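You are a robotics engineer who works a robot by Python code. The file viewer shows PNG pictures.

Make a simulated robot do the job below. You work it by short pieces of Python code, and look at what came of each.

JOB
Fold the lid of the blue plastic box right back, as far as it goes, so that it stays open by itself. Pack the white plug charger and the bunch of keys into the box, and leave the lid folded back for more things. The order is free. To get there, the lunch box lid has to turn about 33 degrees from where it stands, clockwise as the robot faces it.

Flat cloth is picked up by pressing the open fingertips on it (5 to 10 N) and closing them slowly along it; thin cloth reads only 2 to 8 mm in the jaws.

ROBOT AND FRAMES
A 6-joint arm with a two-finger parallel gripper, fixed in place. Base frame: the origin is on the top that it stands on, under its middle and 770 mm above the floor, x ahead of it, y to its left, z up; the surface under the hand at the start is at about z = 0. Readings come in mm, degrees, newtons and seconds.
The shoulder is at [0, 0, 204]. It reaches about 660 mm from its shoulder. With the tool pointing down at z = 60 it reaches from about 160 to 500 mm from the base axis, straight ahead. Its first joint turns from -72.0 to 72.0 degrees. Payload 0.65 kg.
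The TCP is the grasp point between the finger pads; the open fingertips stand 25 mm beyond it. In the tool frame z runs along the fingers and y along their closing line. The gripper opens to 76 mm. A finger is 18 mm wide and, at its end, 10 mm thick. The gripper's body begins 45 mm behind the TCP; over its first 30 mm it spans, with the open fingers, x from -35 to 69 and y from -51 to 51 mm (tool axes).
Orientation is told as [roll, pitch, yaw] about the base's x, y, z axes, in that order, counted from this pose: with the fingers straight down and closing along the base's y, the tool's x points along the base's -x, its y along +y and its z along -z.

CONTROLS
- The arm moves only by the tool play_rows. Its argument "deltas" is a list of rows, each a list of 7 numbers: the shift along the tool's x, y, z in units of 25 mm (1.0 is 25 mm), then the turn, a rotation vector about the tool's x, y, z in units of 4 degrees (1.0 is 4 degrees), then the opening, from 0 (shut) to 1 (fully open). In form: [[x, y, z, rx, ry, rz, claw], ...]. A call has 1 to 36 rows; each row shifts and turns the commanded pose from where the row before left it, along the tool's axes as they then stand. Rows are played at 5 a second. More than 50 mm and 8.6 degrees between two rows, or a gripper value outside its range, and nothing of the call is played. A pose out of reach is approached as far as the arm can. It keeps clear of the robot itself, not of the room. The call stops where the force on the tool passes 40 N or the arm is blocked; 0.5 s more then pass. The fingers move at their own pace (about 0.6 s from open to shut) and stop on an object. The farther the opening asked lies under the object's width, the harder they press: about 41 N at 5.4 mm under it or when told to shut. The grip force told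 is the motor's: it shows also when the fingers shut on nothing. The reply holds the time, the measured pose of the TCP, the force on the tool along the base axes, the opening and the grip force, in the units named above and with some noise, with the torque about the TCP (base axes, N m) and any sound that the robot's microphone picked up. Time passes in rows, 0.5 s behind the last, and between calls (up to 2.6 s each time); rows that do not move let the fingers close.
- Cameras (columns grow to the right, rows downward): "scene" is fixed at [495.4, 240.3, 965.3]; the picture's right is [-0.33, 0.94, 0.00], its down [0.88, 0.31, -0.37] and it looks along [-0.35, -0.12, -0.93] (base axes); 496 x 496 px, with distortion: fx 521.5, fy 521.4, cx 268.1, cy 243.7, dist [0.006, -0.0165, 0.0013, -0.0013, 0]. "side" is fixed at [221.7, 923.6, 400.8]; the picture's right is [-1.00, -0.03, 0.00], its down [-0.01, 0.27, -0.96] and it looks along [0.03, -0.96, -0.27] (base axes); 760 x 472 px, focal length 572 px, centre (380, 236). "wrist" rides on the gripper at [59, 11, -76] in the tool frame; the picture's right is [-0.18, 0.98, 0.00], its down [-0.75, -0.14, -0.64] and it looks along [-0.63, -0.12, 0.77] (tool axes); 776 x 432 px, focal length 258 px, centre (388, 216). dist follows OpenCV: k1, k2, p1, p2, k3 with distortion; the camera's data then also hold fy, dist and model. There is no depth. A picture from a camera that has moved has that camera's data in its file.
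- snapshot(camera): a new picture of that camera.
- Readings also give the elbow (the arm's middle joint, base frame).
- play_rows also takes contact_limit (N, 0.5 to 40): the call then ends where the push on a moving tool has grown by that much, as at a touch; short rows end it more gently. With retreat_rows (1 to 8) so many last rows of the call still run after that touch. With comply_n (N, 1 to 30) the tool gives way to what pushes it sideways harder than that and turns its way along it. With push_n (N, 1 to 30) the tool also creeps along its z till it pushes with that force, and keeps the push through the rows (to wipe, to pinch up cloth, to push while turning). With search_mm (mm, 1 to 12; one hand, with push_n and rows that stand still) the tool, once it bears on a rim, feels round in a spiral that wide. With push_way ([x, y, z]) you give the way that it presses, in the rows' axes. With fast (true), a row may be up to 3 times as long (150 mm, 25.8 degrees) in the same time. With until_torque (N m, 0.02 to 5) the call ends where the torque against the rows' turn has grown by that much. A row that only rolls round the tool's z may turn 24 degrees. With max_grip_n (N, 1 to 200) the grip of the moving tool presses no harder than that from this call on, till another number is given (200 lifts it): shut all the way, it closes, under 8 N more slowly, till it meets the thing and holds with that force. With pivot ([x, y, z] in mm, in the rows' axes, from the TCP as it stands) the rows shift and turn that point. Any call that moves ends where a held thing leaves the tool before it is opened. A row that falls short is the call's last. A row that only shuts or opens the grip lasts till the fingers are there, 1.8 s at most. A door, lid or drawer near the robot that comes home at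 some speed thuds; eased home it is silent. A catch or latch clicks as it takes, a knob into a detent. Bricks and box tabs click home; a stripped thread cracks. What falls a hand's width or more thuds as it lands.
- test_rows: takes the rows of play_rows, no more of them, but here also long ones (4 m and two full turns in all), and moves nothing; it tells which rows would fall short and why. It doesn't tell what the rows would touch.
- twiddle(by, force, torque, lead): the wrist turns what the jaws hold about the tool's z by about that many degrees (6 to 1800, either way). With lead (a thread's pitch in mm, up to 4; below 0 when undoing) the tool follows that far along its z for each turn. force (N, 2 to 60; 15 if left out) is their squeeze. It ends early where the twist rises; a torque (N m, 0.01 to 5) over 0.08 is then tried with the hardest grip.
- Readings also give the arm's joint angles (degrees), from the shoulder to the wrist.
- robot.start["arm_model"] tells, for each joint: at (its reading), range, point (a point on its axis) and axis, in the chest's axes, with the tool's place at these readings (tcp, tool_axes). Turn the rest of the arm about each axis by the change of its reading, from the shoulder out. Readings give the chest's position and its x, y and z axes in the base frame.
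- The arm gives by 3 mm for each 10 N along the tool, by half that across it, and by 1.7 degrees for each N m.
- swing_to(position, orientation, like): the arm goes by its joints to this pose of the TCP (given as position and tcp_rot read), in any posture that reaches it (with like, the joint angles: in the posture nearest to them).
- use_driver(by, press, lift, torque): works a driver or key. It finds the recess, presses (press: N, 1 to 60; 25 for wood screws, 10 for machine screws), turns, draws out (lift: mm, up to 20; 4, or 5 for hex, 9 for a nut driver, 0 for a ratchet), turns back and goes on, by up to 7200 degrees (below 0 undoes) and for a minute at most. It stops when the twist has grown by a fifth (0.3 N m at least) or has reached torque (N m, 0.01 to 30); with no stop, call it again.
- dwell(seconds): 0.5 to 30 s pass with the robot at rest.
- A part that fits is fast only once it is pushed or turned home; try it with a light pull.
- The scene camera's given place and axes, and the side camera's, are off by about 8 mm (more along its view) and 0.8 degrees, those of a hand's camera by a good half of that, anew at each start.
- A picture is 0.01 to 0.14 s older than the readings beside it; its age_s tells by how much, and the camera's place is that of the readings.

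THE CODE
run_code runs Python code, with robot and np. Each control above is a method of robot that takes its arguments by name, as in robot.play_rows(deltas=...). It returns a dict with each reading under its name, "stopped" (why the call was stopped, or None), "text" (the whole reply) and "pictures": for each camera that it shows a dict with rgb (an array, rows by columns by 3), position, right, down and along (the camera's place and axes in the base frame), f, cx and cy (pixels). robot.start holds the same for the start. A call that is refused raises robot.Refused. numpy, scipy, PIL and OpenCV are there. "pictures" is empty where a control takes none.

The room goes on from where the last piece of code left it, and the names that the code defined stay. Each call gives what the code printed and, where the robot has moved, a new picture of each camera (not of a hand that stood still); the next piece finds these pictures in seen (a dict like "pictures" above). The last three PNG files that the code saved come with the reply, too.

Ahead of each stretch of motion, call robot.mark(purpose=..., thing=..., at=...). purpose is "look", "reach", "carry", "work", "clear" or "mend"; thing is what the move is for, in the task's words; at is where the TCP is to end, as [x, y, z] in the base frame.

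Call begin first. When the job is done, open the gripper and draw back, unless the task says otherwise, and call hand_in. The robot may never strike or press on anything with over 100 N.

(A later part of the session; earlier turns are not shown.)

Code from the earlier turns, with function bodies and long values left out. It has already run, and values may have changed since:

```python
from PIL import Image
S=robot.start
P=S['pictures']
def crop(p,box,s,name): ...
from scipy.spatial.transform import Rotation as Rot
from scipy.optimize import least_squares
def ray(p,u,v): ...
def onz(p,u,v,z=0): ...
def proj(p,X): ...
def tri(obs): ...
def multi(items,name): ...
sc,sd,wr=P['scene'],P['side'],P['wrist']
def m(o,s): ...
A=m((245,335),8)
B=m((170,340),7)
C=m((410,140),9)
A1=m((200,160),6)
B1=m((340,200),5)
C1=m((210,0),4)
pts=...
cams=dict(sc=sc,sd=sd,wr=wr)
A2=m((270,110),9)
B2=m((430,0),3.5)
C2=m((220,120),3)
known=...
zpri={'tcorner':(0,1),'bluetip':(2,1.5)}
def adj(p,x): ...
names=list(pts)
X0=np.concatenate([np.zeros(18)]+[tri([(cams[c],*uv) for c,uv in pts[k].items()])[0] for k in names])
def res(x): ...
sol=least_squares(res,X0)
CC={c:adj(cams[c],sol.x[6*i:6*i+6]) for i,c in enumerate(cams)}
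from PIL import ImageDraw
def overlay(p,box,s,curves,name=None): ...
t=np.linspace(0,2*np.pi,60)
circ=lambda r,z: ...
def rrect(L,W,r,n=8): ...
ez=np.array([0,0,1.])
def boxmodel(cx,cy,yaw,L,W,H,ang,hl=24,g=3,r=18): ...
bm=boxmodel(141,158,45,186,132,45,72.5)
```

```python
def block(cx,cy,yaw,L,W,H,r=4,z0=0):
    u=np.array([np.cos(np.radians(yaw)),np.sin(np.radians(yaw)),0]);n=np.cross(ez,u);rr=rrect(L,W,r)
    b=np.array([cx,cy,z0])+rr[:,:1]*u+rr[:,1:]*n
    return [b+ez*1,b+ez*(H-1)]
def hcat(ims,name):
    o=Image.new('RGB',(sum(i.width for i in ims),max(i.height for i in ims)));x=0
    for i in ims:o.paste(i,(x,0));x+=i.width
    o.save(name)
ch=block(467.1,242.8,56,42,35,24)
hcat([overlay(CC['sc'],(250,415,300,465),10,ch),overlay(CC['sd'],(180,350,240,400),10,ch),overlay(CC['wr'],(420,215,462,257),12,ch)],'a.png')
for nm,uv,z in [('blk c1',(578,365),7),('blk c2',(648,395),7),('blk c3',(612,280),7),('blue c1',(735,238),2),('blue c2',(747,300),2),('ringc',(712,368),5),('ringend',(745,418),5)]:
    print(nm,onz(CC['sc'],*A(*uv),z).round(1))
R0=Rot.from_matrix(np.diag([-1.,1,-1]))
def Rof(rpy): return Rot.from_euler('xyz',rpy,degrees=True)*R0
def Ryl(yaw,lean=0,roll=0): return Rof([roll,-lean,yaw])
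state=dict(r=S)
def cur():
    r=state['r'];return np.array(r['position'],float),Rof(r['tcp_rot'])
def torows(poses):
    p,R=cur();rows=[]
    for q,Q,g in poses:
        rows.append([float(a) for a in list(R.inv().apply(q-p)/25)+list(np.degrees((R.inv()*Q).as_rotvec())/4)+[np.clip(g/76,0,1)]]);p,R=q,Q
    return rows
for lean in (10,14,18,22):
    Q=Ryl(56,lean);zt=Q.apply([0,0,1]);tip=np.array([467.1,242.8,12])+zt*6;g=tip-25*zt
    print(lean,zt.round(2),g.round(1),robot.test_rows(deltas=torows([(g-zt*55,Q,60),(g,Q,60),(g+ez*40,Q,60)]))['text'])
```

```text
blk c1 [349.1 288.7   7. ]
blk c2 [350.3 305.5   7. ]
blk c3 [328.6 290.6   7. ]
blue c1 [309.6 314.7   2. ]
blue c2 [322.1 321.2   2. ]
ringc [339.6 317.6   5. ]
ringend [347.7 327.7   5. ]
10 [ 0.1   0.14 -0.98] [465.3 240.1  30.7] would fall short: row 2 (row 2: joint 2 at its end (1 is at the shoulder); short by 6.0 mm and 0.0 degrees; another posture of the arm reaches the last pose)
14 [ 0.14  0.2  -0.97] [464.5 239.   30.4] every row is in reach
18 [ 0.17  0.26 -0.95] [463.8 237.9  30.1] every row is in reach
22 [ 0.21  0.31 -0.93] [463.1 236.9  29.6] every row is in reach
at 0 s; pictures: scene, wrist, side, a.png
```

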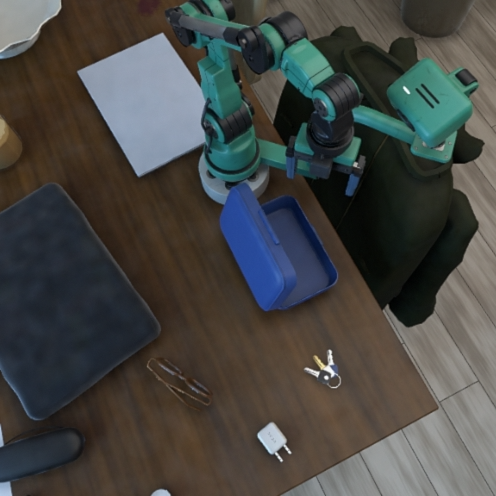

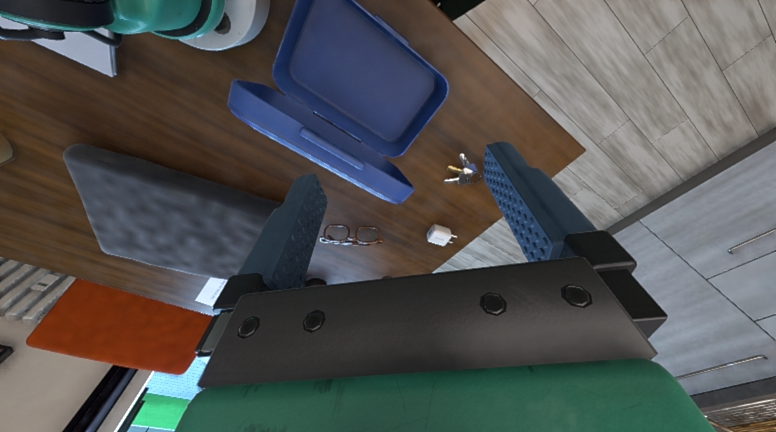

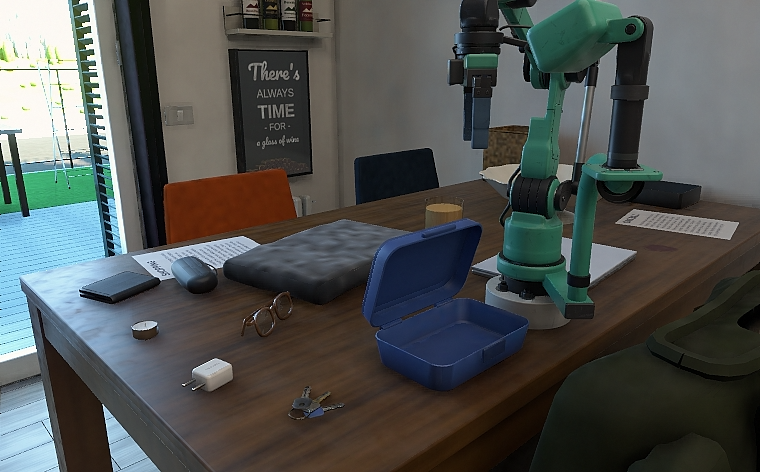

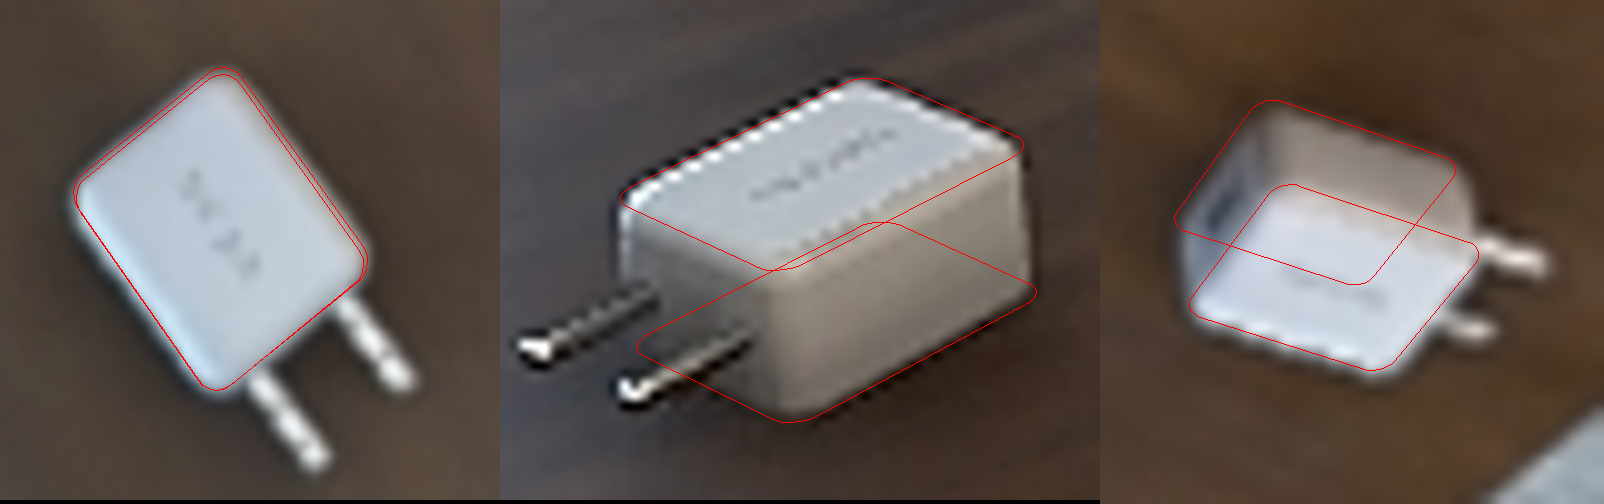

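```python
def hand(p,Q,w=76):
    cs=[]
    def bx(x0,x1,y0,y1,z0,z1):
        for z in(z0,z1): cs.append(p+Q.apply([[x0,y0,z],[x1,y0,z],[x1,y1,z],[x0,y1,z],[x0,y0,z]]))
        for x in(x0,x1):
            for y in(y0,y1): cs.append(p+Q.apply([[x,y,z0],[x,y,z1]]))
    bx(-9,9,w/2,w/2+10,-45,25);bx(-9,9,-w/2-10,-w/2,-45,25);bx(-35,22,-45,45,-90,-45);bx(49,75,-4,26,-92,-61)
    return cs
Q=Ryl(56,23);zt=Q.apply([0,0,1]);g=np.array([467.1,242.8,12])-20*zt
print(g,[ (g+Q.apply(v)).round(1) for v in ([59,11,-76],[69,11,-61],[69,11,-45])])
h=hand(g,Q,56)
overlay(CC['sc'],(130,340,350,480),5,h,'a.png');overlay(CC['sd'],(160,270,360,430),5,h,'b.png')
crop(wr,(305,210,400,260),10,'c.png')
```

```text
[462.73011852 236.32138427  30.41009707] [array([406.6, 172.8,  77.3]), array([404.8, 170.1,  59.6]), array([408.3, 175.2,  44.9])]
at 0 s; pictures: a.png, b.png, c.png
```

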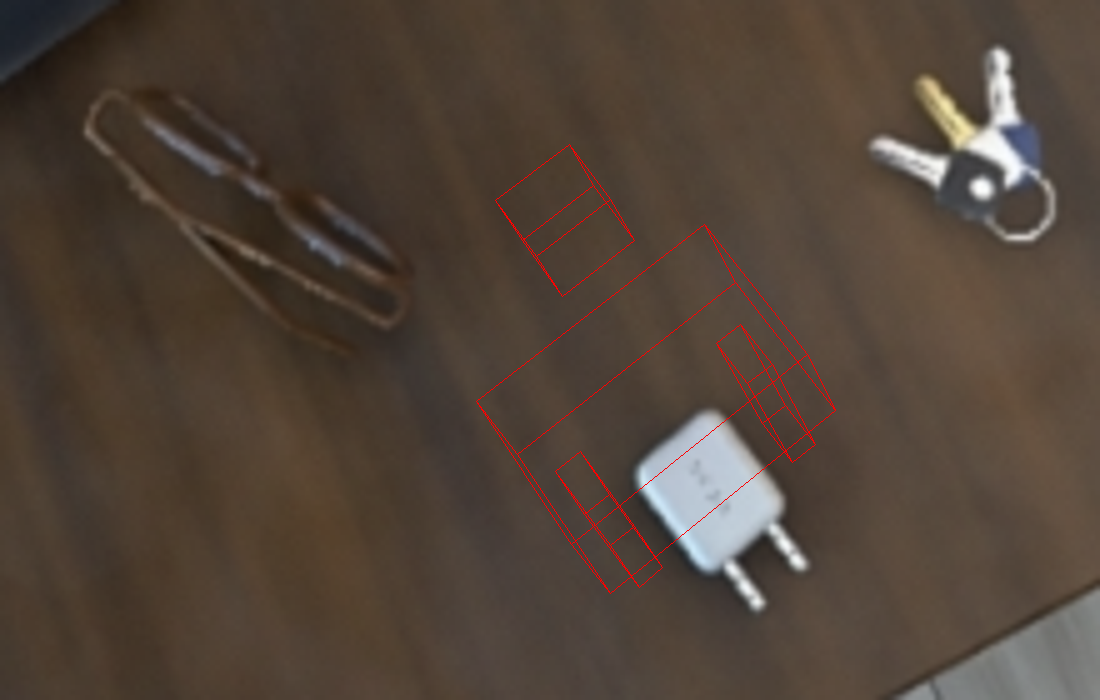

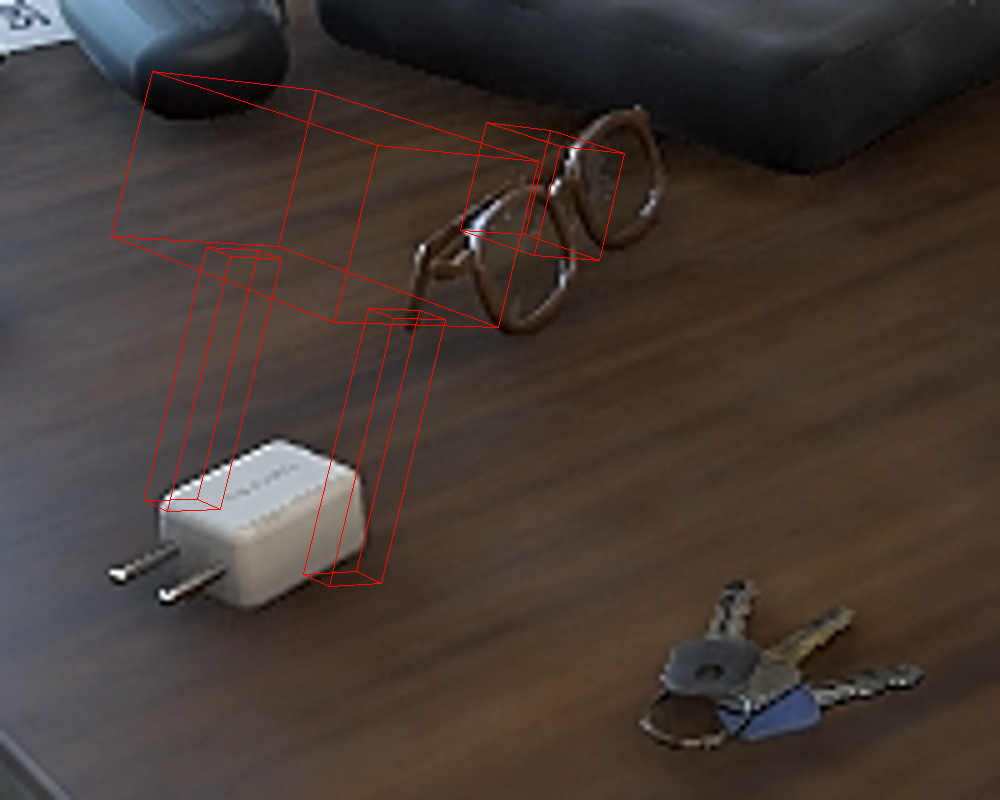

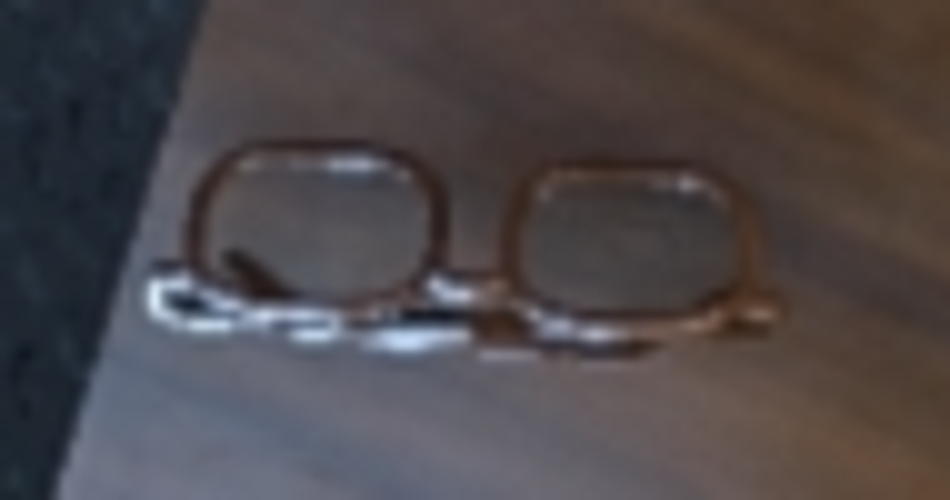

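```python
from scipy.spatial.transform import Slerp
from math import comb
def bez(ctrl,N=400):
    c=np.array(ctrl,float);n=len(c)-1;t=np.linspace(0,1,N)[:,None]
    return sum(comb(n,i)*t**i*(1-t)**(n-i)*c[i] for i in range(n+1))
def path(ctrl,Q1,g0,g1,step=36,rot=(0,1),gr=(0,1),start=None,nmin=3):
    p,Q0=start or cur()
    pts_=bez([p]+list(ctrl));s=np.r_[0,np.cumsum(np.linalg.norm(np.diff(pts_,axis=0),axis=1))]
    ang=np.degrees((Q0.inv()*Q1).magnitude())
    n=int(max(nmin,np.ceil(1.5*s[-1]/step),np.ceil(1.5*ang/(rot[1]-rot[0])/8)))
    sl=Slerp([0,1],Rot.concatenate([Q0,Q1]));out=[]
    for i in range(1,n+1):
        x=i/n;f=x*x*(3-2*x)
        q=np.array([np.interp(f*s[-1],s,pts_[:,k]) for k in range(3)])
        out.append((q,sl(np.clip((f-rot[0])/(rot[1]-rot[0]),0,1)),g0+(g1-g0)*np.clip((f-gr[0])/(gr[1]-gr[0]),0,1)))
    return out
def play(poses,**k):
    r=robot.play_rows(deltas=torows(poses),**k);state['r']=r;print(r['text']);return r
U=np.array([1,1,0])/2**.5;N=np.array([-1,1,0])/2**.5;H0=np.array([141,158,0.])-69*N
def bxy(u,n,z): return H0+u*U+n*N+z*ez
def lidpts(ang):
    a=np.radians(ang);e=N*np.cos(a)+ez*np.sin(a);k=-N*np.sin(a)+ez*np.cos(a)
    return np.array([H0+45*ez+u*U+r*e+d*k for u in np.linspace(-104,104,43) for r in np.linspace(3,137,28) for d in(0,14,28)])
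rimpts=np.array([bxy(u,n,z) for z in(25,35,45) for u in np.linspace(-104,104,53) for n in(3,136)]+[bxy(u,n,z) for z in(25,35,45) for u in(-104,104) for n in np.linspace(3,136,35)])
def clear(poses,pp,w=None):
    o=[]
    for p,Q,g in poses:
        g=w or g;L=Q.inv().apply(pp-p);d=1e9
        for lo,hi in(([-9,-g/2-14,-45],[9,g/2+14,25]),([-35,-max(45,g/2+13),-90],[22,max(45,g/2+13),-45]),([20,-10,-115],[76,32,-58]),([-30,-30,-195],[30,30,-90])):
            d=min(d,np.linalg.norm(np.maximum(np.maximum(lo-L,L-hi),0),axis=1).min())
        o.append(int(d))
    return o
# wrist camera correction, kept in the tool frame
p0,Q0=np.array(S['position']),Rof(S['tcp_rot'])
WT={k:Q0.inv().apply(CC['wr'][k]-(p0 if k=='position' else 0)) for k in('position','right','down','along')}
def cam(name,pics=None):
    pic=(pics or seen)[name]
    if name=='wrist':
        p,Q=cur();q=dict(pic)
        for k in WT:q[k]=Q.apply(WT[k])+(p if k=='position' else 0)
        return q
    q=dict(CC['sc' if name=='scene' else 'sd']);q['rgb']=pic['rgb'];return q
Qc=Ryl(56,23);zt=Qc.apply([0,0,1]);gc=g.copy();pre=gc-42*zt
ps=path([[370,225,300],pre-70*zt,pre],Qc,76,58,step=42,rot=(0,.9),gr=(.3,.8))
print(len(ps),clear(ps,lidpts(72.5)))
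tr=robot.test_rows(deltas=torows(ps))['text'];print(tr)
if 'every row' in tr and min(clear(ps,lidpts(72.5)))>25:
    robot.mark(purpose='reach',thing='white plug charger',at=gc.round(1).tolist())
    play(ps)
```

```text
17 [135, 130, 122, 113, 103, 91, 80, 82, 92, 74, 71, 83, 93, 98, 99, 99, 99]
every row is in reach
t: 3.9
position: [455.2, 222.1, 69.5]
tcp_rot: [0.2, -23.2, 55.8]
ft_force: [-0.1, -0.9, 0.4]
wrist_torque: [-0.01, 0.0, 0.02]
gripper_width: 58.0
grip_force: 0.0
joint angles: [-22.0, 58.4, 0.0, 115.7, 13.7, 71.1, -36.3]
elbow: [156.1, 64.7, 308.3]
joints allow a turn about the tool's z of: [200.0, -130.0]
chest position: [-0.0, -0.1, 203.9]
chest axes: [[1.0, 0.0, 0.0], [0.0, 1.0, 0.0], [0.0, 0.0, 1.0]]
at 4 s; pictures: scene, wrist, side
```

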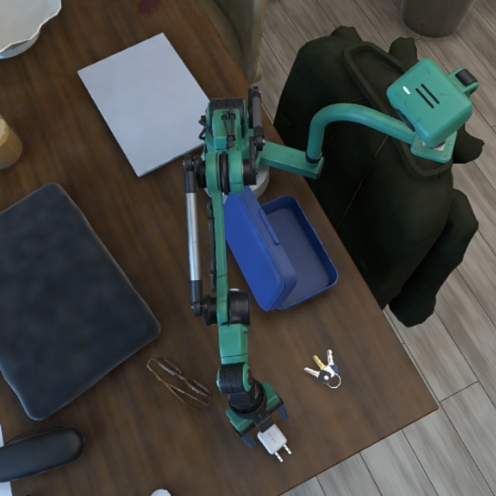

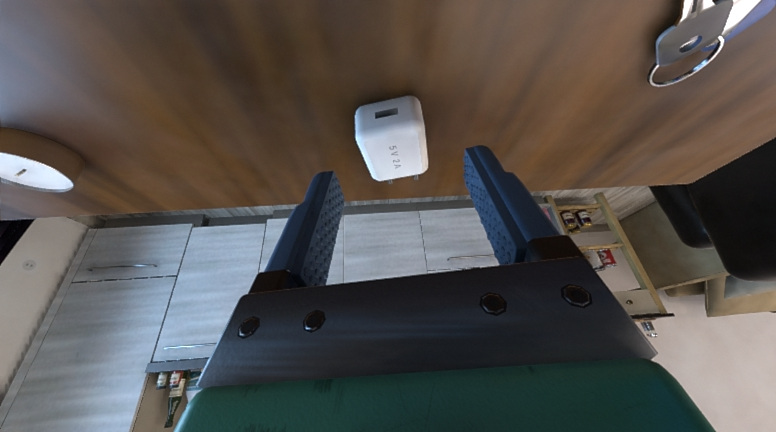

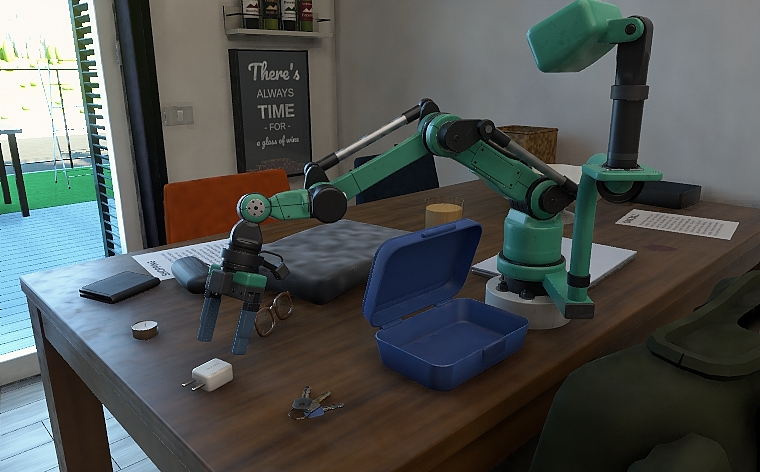

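```python
p,Q=cur();w=cam('wrist');W1=w
overlay(w,(290,60,530,240),5,ch+hand(p,Q,58)[:12]+hand(gc,Qc,58)[:12],'a.png')
def armgeo(p,Q):
    wp=p-166*Q.apply([0,0,1]);er=np.r_[wp[:2],0];er/=np.linalg.norm(er);et=np.cross(ez,er)
    return wp,wp-100*er,er,et
wp,dr,er,et=armgeo(p,Q)
cs=[dr+l*et+25*(np.outer(np.cos(t),er)+np.outer(np.sin(t),ez)) for l in(-46,24)]+[[wp+22*et,dr+22*et],[wp-22*et,dr-22*et]]
overlay(cam('scene'),(170,260,310,460),5,cs,'b.png');overlay(cam('side'),(190,140,400,400),4,cs+hand(p,Q,58),'c.png')
```

```text
at 4 s; pictures: a.png, b.png, c.png
```

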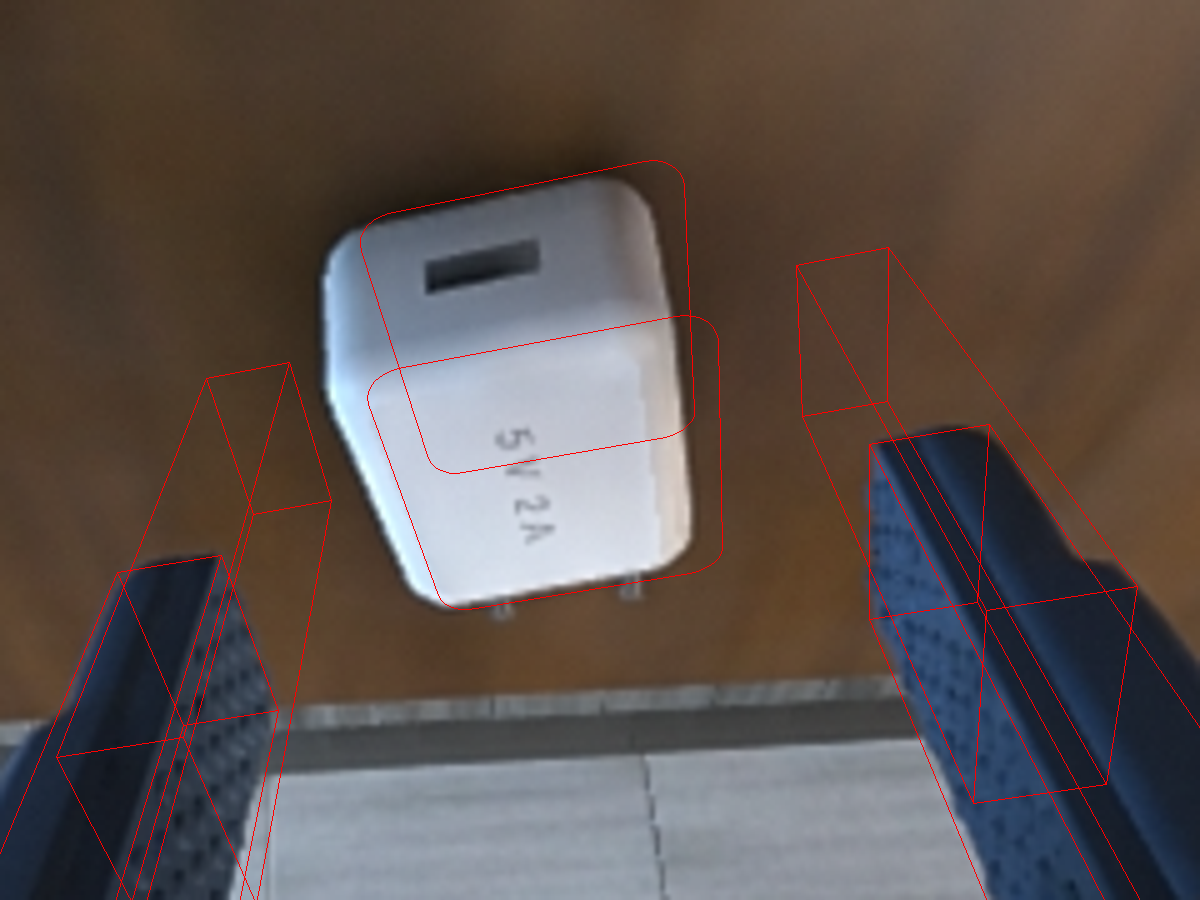

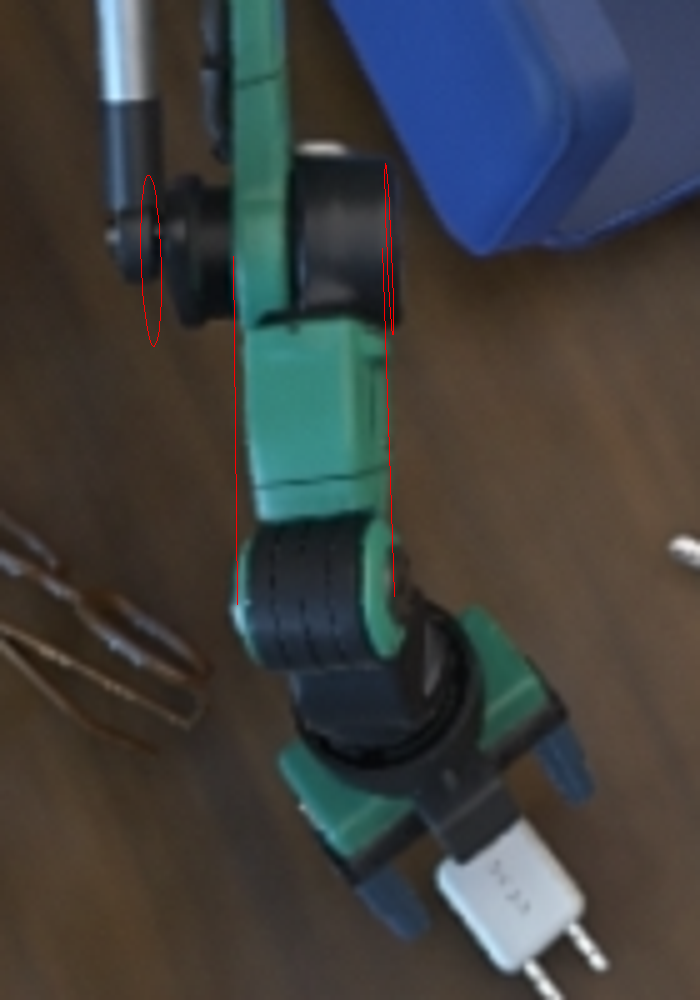

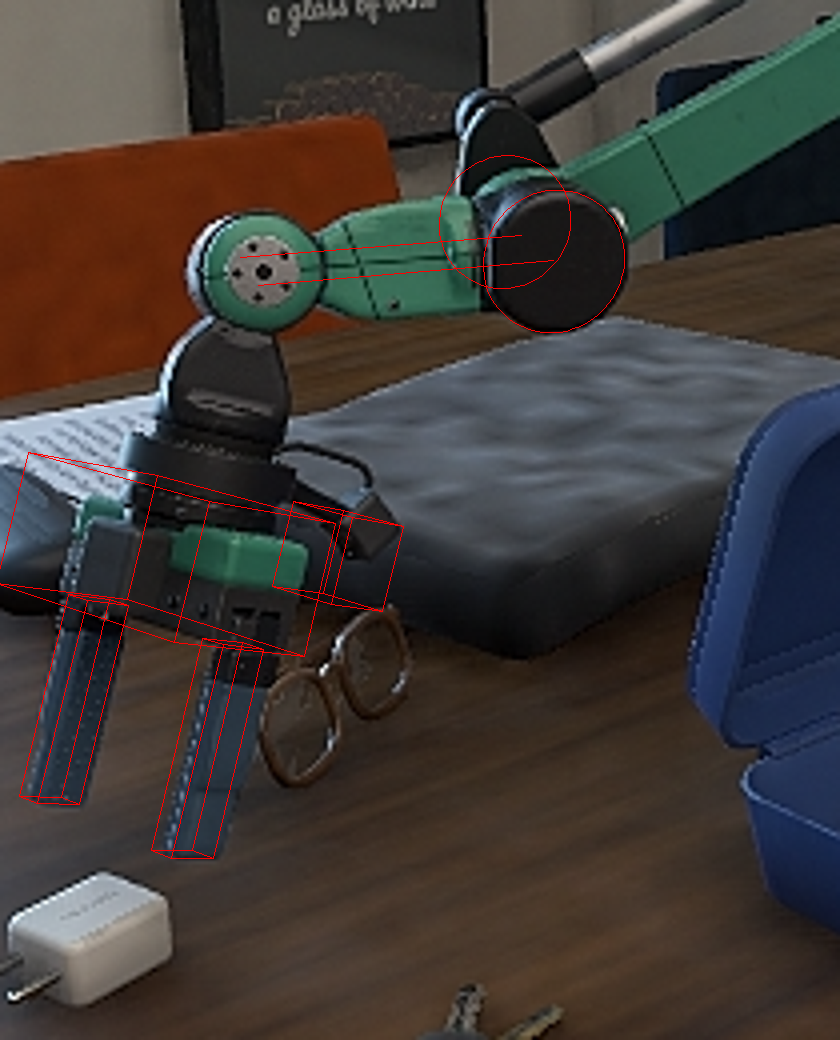

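```python
gc2=gc-3.7*Qc.apply([0,1,0])+1.2*np.array([.56,.83,0])
robot.mark(purpose='reach',thing='white plug charger',at=gc2.round(1).tolist())
ps=path([gc2-18*zt,gc2],Qc,58,58,step=14)+[(gc2,Qc,0)]
r=play(ps,max_grip_n=20)
```

```text
t: 7.0
position: [465.2, 235.8, 30.3]
tcp_rot: [-0.3, -22.9, 56.1]
ft_force: [0.3, 0.5, 0.1]
wrist_torque: [-0.02, 0.01, 0.03]
gripper_width: 35.4
grip_force: 18.4
joint angles: [-23.0, 69.9, 0.0, 116.6, 12.8, 70.9, -35.2]
elbow: [173.0, 70.7, 272.9]
joints allow a turn about the tool's z of: [200.0, -130.0]
chest position: [-0.0, -0.1, 203.9]
chest axes: [[1.0, 0.0, 0.0], [0.0, 1.0, 0.0], [0.0, 0.0, 1.0]]
at 7 s; pictures: scene, wrist, side
```

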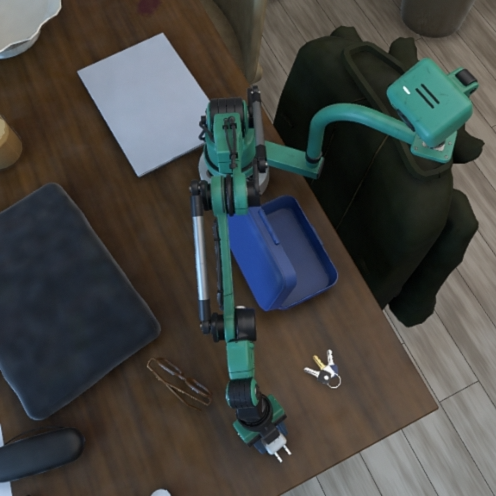

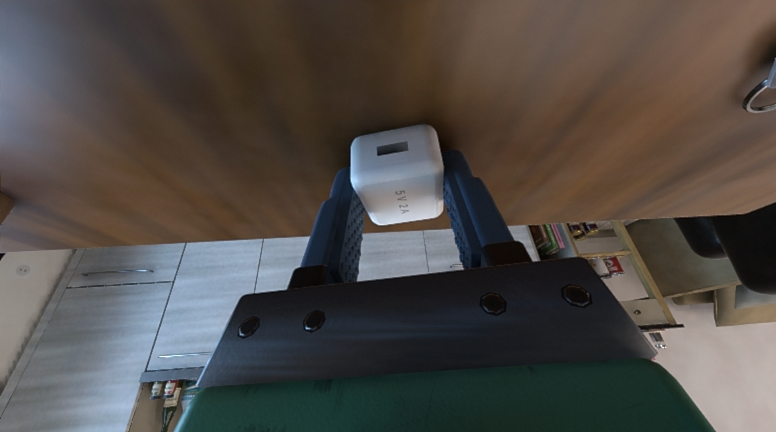

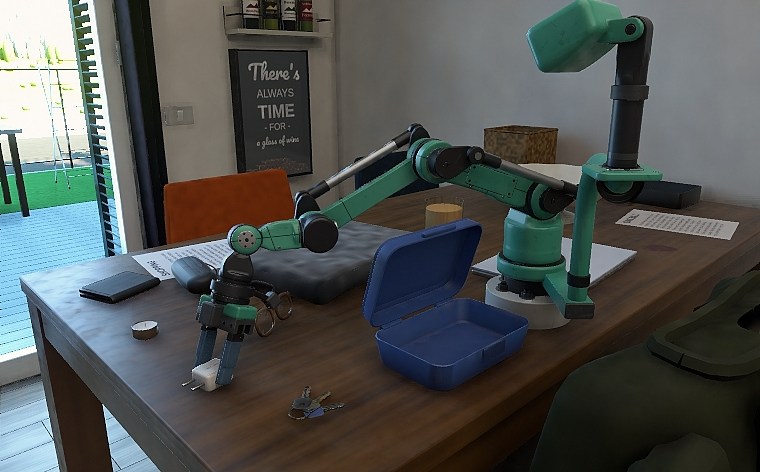

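```python
def segd(pp,a,b):
    d=b-a;s=np.clip((pp-a)@d/(d@d),0,1);return np.linalg.norm(pp-a-np.outer(s,d),axis=1)
def armclear(poses,pp):
    o=[]
    for p,Q,g in poses:
        wp,dr,er,et=armgeo(p,Q)
        d=(segd(pp,wp,dr)-26).min()
        L=pp-dr;rad=np.hypot(L@er,L@ez)-26;lat=np.maximum(-44-L@et,L@et-28)
        d=min(d,np.hypot(np.maximum(rad,0),np.maximum(lat,0)).min())
        d=min(d,(segd(pp,dr+20*ez-50*et,dr+45*ez-50*et)-14).min())
        o.append(int(d))
    return o
def objclear(poses,local,pp):
    return [int(np.linalg.norm((p+Q.apply(local))[:,None]-pp[None],axis=2).min()) for p,Q,g in poses]
pg,Qg=cur()
d56=np.array([.559,.829,0]);n56=np.cross(ez,d56)
chl=Qg.inv().apply(np.array([a*d56+b*n56+(z-pg[2])*ez for a in(-14,8,30,49) for b in(-18,0,18) for z in(0,24)]))
for yaw,u_,n_ in((20,44,92),(5,44,90),(-10,48,90)):
    Qp=Ryl(yaw,23);over=bxy(u_,n_+2,62);pl=bxy(u_,n_,32)
    ps=path([pg+[-15,0,130],bxy(175,150,150),bxy(u_,n_+25,190),over],Qp,0,0,step=40,rot=(.08,.8))
    ps2=path([pl],Qp,0,0,start=(over,Qp))
    al=ps+ps2;L=lidpts(72.5)
    print(yaw,len(ps),robot.test_rows(deltas=torows(al))['text'])
    print(' hand/lid',clear(al,L,46),'\n arm/lid',armclear(al,L),'\n hand/rim',clear(al,rimpts,46),'\n obj',objclear(al,chl,np.r_[rimpts,L]))
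    print(' az',[int(np.degrees(np.arctan2(*armgeo(p,Q)[0][1::-1]))) for p,Q,g in al],[int(p[2]) for p,Q,g in al])
```

```text
20 17 would fall short: row 19, 20 (row 19: joint 3 at its end (1 is at the shoulder); short by 6.0 mm and 0.0 degrees; no clear posture reaches the last pose from here; it does with the tool turned by [-13.0, 7.0, -4.0] degrees about the base axes)
 hand/lid [101, 101, 97, 83, 60, 31, 15, 0, 17, 9, 20, 25, 17, 17, 16, 17, 18, 19, 23, 25] 
 arm/lid [55, 56, 55, 50, 51, 61, 74, 84, 91, 97, 99, 91, 72, 50, 31, 18, 14, 7, 3, 3] 
 hand/rim [125, 124, 122, 114, 108, 108, 113, 117, 100, 86, 77, 67, 48, 25, 9, 7, 7, 6, 4, 4] 
 obj [177, 173, 166, 155, 141, 125, 105, 81, 54, 38, 44, 42, 44, 22, 7, 8, 8, 7, 8, 8]
 az [23, 23, 24, 25, 28, 31, 36, 41, 46, 52, 58, 62, 64, 64, 63, 63, 63, 63, 62, 62] [34, 46, 64, 84, 103, 118, 131, 141, 148, 151, 149, 139, 119, 97, 78, 66, 62, 54, 39, 32]
5 17 would fall short: row 20 (row 20: joint 3 at its end (1 is at the shoulder); short by 10.0 mm and 0.0 degrees; no clear posture reaches the last pose from here; it does with the tool turned by [-14.0, -1.0, -6.0] degrees about the base axes)
 hand/lid [101, 101, 97, 82, 57, 30, 15, 1, 18, 13, 23, 26, 19, 19, 20, 22, 22, 24, 27, 29] 
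 arm/lid [55, 56, 55, 49, 50, 61, 74, 84, 91, 99, 101, 94, 75, 52, 34, 23, 19, 14, 8, 7] 
 hand/rim [125, 124, 122, 113, 107, 109, 113, 114, 96, 83, 77, 67, 48, 27, 15, 14, 13, 12, 9, 7] 
 obj [177, 173, 166, 155, 142, 126, 103, 79, 52, 39, 39, 30, 35, 22, 10, 10, 11, 10, 10, 10]
 az [23, 23, 24, 25, 28, 32, 37, 42, 48, 54, 60, 64, 66, 66, 66, 65, 65, 65, 65, 64] [34, 46, 64, 84, 102, 118, 131, 141, 148, 151, 149, 138, 119, 97, 78, 66, 62, 54, 39, 32]
-10 18 every row is in reach
 hand/lid [101, 102, 99, 85, 63, 38, 23, 12, 26, 10, 17, 31, 29, 24, 26, 28, 29, 30, 31, 35, 37] 
 arm/lid [55, 56, 55, 50, 47, 56, 69, 79, 87, 97, 103, 103, 93, 74, 53, 38, 29, 27, 22, 17, 15] 
 hand/rim [125, 125, 122, 115, 108, 108, 112, 117, 101, 88, 80, 75, 62, 44, 28, 19, 15, 15, 15, 13, 11] 
 obj [177, 173, 167, 158, 146, 133, 112, 89, 65, 45, 41, 27, 27, 31, 20, 12, 13, 13, 13, 13, 13]
 az [23, 23, 23, 25, 28, 31, 36, 41, 46, 52, 58, 63, 66, 67, 67, 67, 66, 66, 66, 66, 66] [34, 45, 61, 79, 97, 113, 126, 137, 145, 149, 151, 146, 134, 114, 93, 76, 65, 62, 54, 39, 32]
at 7 s; pictures: scene, wrist, side
```

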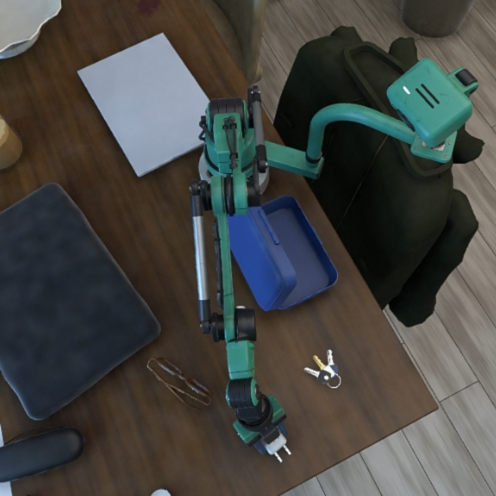

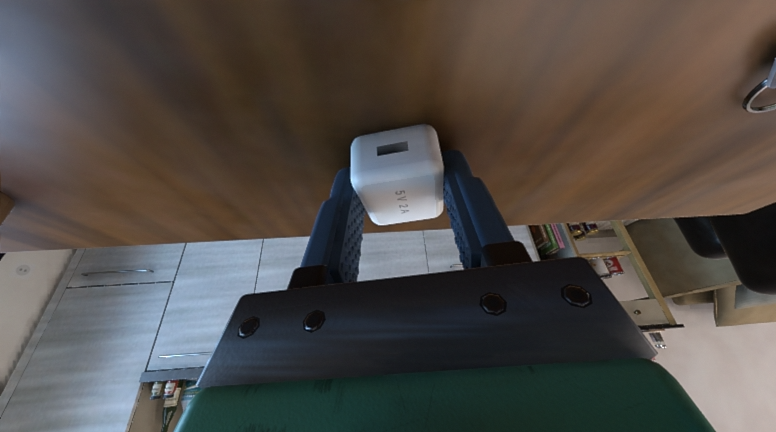

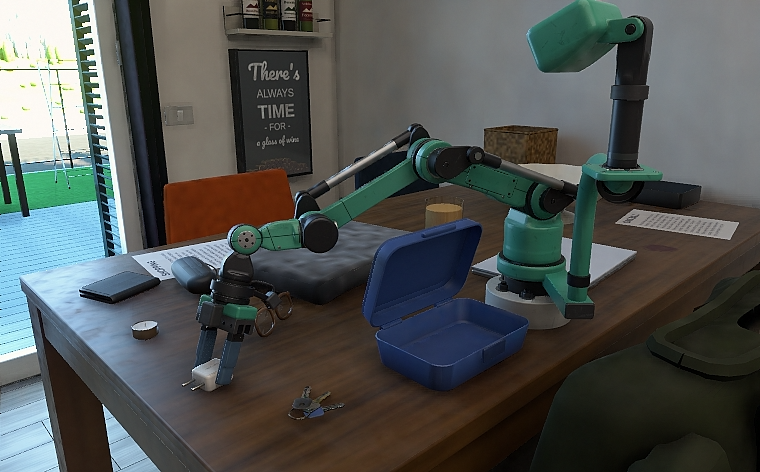

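```python
def ik(p,Q):
    wp,dr,er,et=armgeo(p,Q);r=dr@er;z=dr[2]-204;D=np.hypot(r,z);c=np.degrees(np.arctan2(r,z));h=np.degrees(np.arccos(D/400))
    return [round(float(x)) for x in(np.degrees(np.arctan2(wp[1],wp[0])),c-h,c+h)]
Qp=Ryl(-38,23);u_,n_=55,86
over=bxy(u_,n_+2,56);pl=bxy(u_,n_,32)
ps=path([pg+[-12,0,115],bxy(230,110,125),bxy(u_+30,n_+45,150),bxy(u_,n_+12,140),over],Qp,0,0,step=38,rot=(.03,.88))
al=ps+path([pl],Qp,0,0,start=(over,Qp));L=lidpts(72.5)
print(len(ps),' hand/lid',clear(al,L,46),'\n arm/lid',armclear(al,L),'\n hand/rim',clear(al,rimpts,46),'\n obj',objclear(al,chl,np.r_[rimpts,L]))
print([ik(p,Q) for p,Q,g in al],[int(p[2]) for p,Q,g in al])
print('mast',tri([(CC['sc'],313,168),(CC['sd'],577,298)]),tri([(CC['sc'],400,100),(CC['sd'],535,45)]),tri([(CC['sc'],447,158),(CC['sd'],597,175)]))
```

```text
21  hand/lid [101, 102, 97, 87, 72, 56, 44, 29, 26, 38, 23, 22, 17, 28, 35, 38, 40, 41, 43, 44, 45, 46, 48, 50] 
 arm/lid [54, 56, 53, 47, 41, 40, 48, 57, 64, 70, 78, 86, 91, 92, 89, 77, 61, 47, 38, 33, 32, 29, 26, 25] 
 hand/rim [125, 125, 121, 115, 109, 106, 106, 105, 106, 100, 83, 69, 62, 59, 53, 40, 24, 13, 10, 10, 10, 10, 10, 10] 
 obj [177, 175, 171, 166, 159, 151, 137, 119, 101, 82, 65, 58, 43, 23, 25, 28, 28, 24, 24, 25, 25, 25, 25, 25]
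[[23, 69, 117], [23, 67, 116], [24, 64, 116], [25, 59, 116], [27, 54, 116], [30, 48, 117], [34, 42, 118], [38, 37, 119], [42, 33, 119], [47, 29, 120], [52, 25, 121], [56, 21, 121], [60, 18, 123], [64, 15, 124], [66, 13, 127], [67, 12, 132], [66, 15, 138], [66, 18, 144], [66, 21, 149], [65, 24, 151], [65, 24, 152], [65, 26, 154], [65, 30, 158], [65, 32, 160]] [33, 40, 53, 67, 82, 95, 105, 114, 121, 126, 130, 132, 133, 131, 125, 112, 95, 79, 66, 58, 56, 49, 38, 32]
mast (array([-25.2, 160.4,  89.6]), [4.4, 4.4]) (array([ 66.1, 265.6, 432.4]), [12.3, 12.3]) (array([ 27.4, 363. , 302.9]), [3.3, 3.3])
at 7 s; pictures: none, as the robot has not moved
```

```python
u_,n_=54,85
over=bxy(u_,n_+1,50);pl=bxy(u_,n_,32)
ps=path([pg+[-10,0,115],bxy(250,125,125),bxy(u_+32,n_+50,150),bxy(u_-4,n_+10,145),over],Qp,0,0,step=40,rot=(.03,.88))
print(len(ps),' hand/lid',clear(ps,L,36),'\n arm/lid',armclear(ps,L),'\n hand/rim',clear(ps,rimpts,36),'\n obj',objclear(ps,chl,np.r_[rimpts,L]),max(ik(p,Q)[0] for p,Q,g in ps))
tr=robot.test_rows(deltas=torows(ps))['text'];print(tr)
if 'every row' in tr and min(clear(ps,L,36))>18:
    robot.mark(purpose='carry',thing='white plug charger',at=pl.round(1).tolist())
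    play(ps)
```

```text
21  hand/lid [101, 102, 97, 87, 72, 58, 47, 34, 34, 43, 31, 28, 23, 32, 36, 37, 39, 40, 42, 44, 44] 
 arm/lid [55, 56, 53, 47, 41, 40, 49, 58, 65, 72, 81, 89, 93, 94, 87, 73, 56, 42, 34, 29, 28] 
 hand/rim [125, 125, 121, 115, 110, 108, 108, 108, 109, 106, 88, 72, 63, 59, 52, 38, 24, 17, 16, 16, 16] 
 obj [177, 175, 171, 167, 160, 153, 139, 123, 106, 86, 71, 63, 45, 25, 27, 28, 27, 25, 26, 26, 26] 67
every row is in reach
t: 11.5
position: [167.4, 208.9, 51.2]
tcp_rot: [0.1, -22.9, -37.8]
ft_force: [-0.7, -0.4, -0.8]
wrist_torque: [0.03, 0.0, -0.02]
gripper_width: 35.4
grip_force: 18.6
joint angles: [-64.8, 26.0, 0.0, 154.5, -22.4, 94.8, 101.7]
elbow: [39.4, 81.5, 383.9]
joints allow a turn about the tool's z of: [70.0, -270.0]
chest position: [-0.0, -0.1, 203.9]
chest axes: [[1.0, 0.0, 0.0], [0.0, 1.0, 0.0], [0.0, 0.0, 1.0]]
at 12 s; pictures: scene, wrist, side
```

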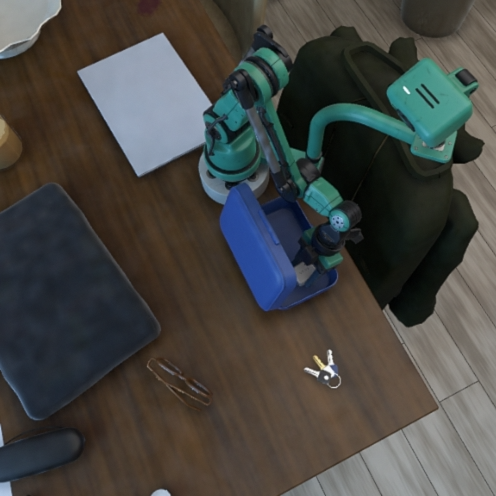

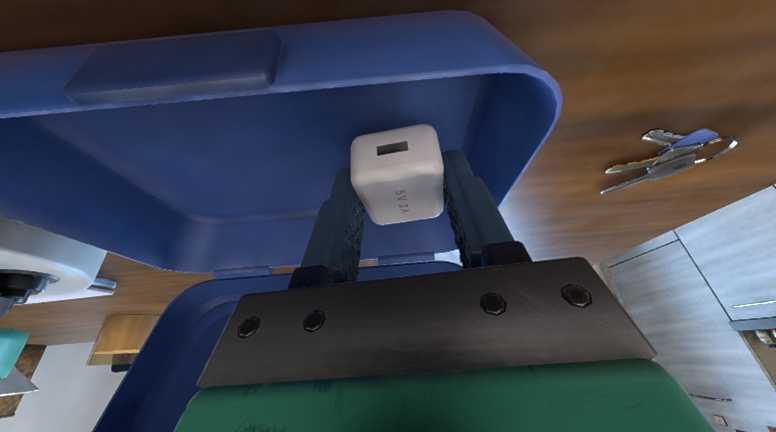

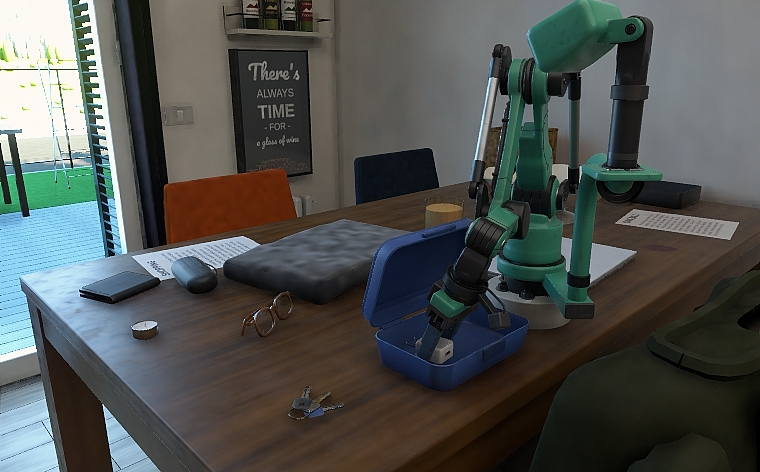

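```python
W2=cam('wrist')
bm=boxmodel(141,158,45,208,133,45,72.5,g=2.5)
overlay(W2,(0,0,776,432),2,bm+[[sol.x[18+3*j:21+3*j]] for j in(0,1,2,5,10,11,12,13)],'a.png')
p,Q=cur()
r=play([(bxy(u_,n_,z),Qp,0) for z in(45,40,36,33.5,31.5)],contact_limit=3)
```

```text
t: 13.2
position: [167.5, 206.3, 33.5]
tcp_rot: [0.1, -22.9, -37.8]
ft_force: [0.2, 1.1, 1.2]
wrist_torque: [0.01, 0.04, 0.03]
gripper_width: 35.4
grip_force: 18.3
joint angles: [-64.8, 31.2, 0.0, 159.9, -22.4, 94.8, 101.7]
elbow: [42.1, 94.0, 376.9]
joints allow a turn about the tool's z of: [70.0, -270.0]
chest position: [-0.0, -0.1, 203.9]
chest axes: [[1.0, 0.0, 0.0], [0.0, 1.0, 0.0], [0.0, 0.0, 1.0]]
stopped in row 5: the force on the tool changed by as much as was asked; the commanded pose now lies on the row's line, as far along as the tool got
at 13 s; pictures: scene, wrist, side, a.png
```

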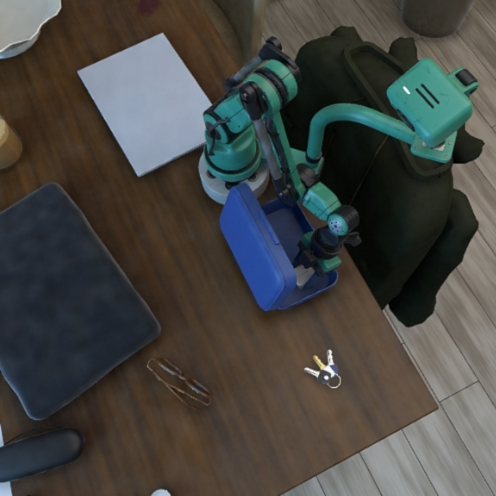

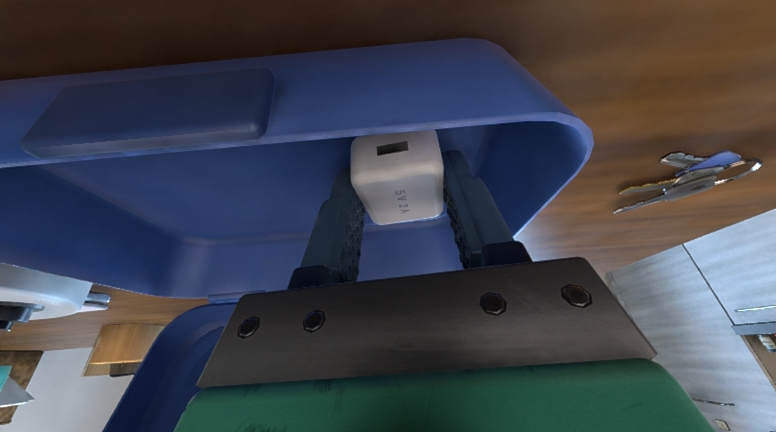

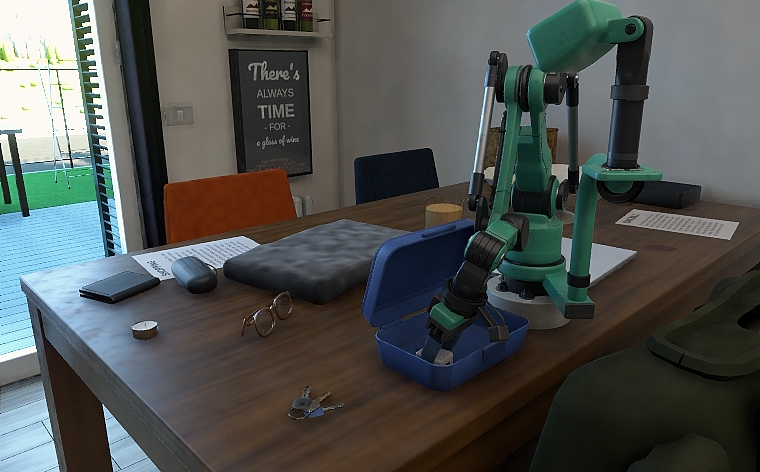

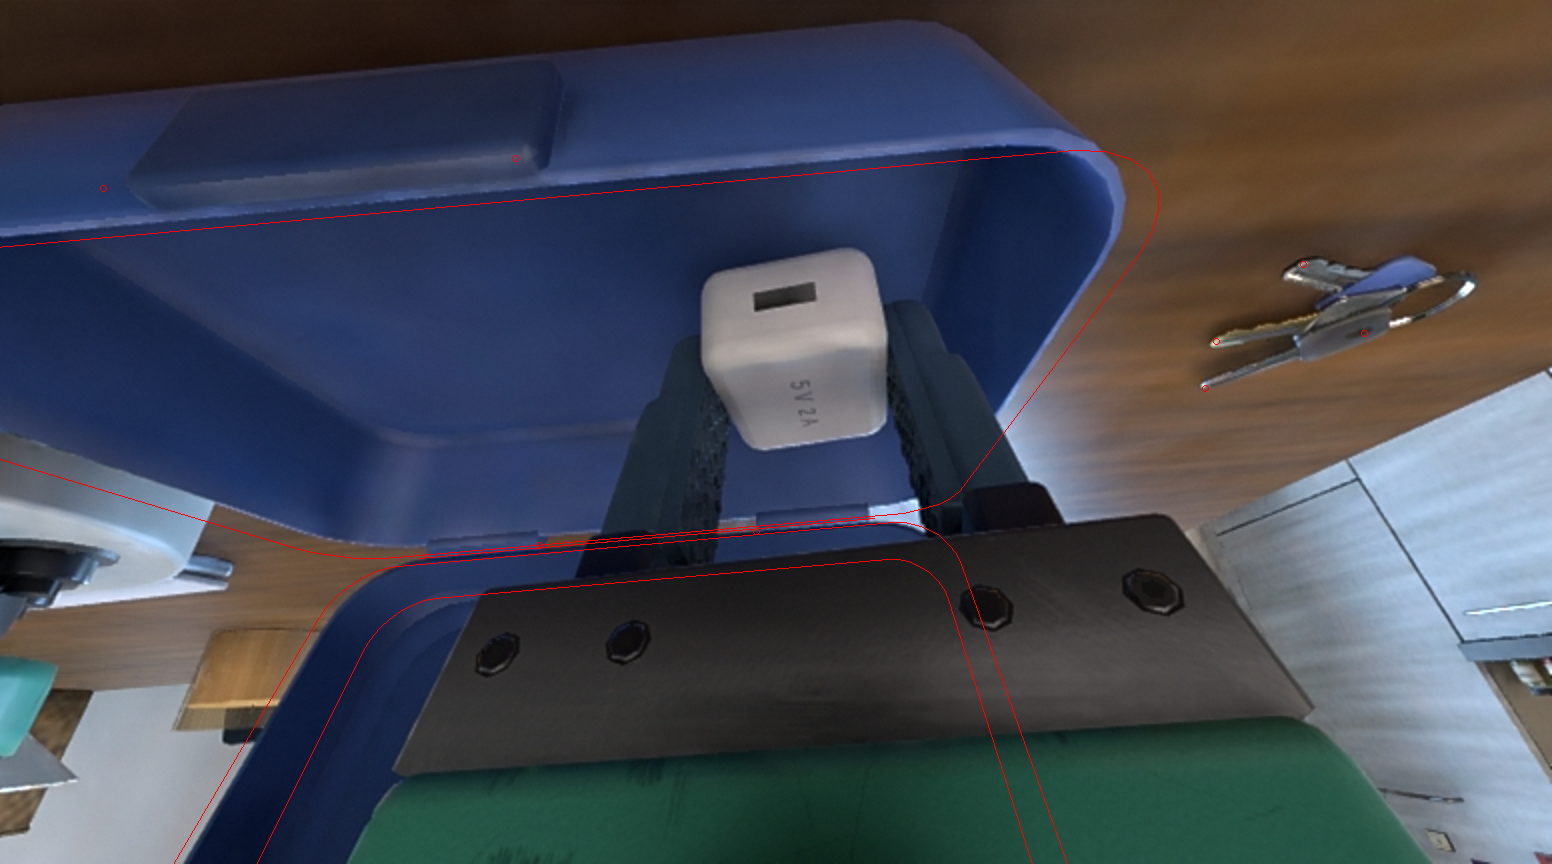

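```python
p,Q=cur();ztp=Qp.apply([0,0,1])
Ql=Ryl(-45,0);ul=15
def lidpose(a):
    a=np.radians(a);return bxy(ul,135.5*np.cos(a)+9,45+135.5*np.sin(a)+11)
prel=bxy(ul,61,185)
ps=path([p-55*ztp+15*ez,bxy(30,112,175),bxy(ul,90,185),prel],Ql,46,46,step=36,rot=(.2,.92))
print(len(ps),clear(ps,L),armclear(ps,L),clear(ps,rimpts),[ik(p,Q) for p,Q,g in ps])
push=[(lidpose(a),Ql,46) for a in(70.5,73,76,79,82)]
tr=robot.test_rows(deltas=torows(ps+push))['text'];print(tr)
```

```text
8 [48, 47, 42, 33, 38, 36, 18, 10] [26, 36, 55, 85, 114, 134, 140, 140] [12, 14, 27, 57, 87, 114, 125, 125] [[65, 29, 158], [66, 22, 151], [66, 12, 140], [63, 0, 127], [60, -10, 115], [54, -17, 105], [48, -20, 102], [46, -20, 102]]
every row is in reach
at 13 s; pictures: scene, wrist, side
```

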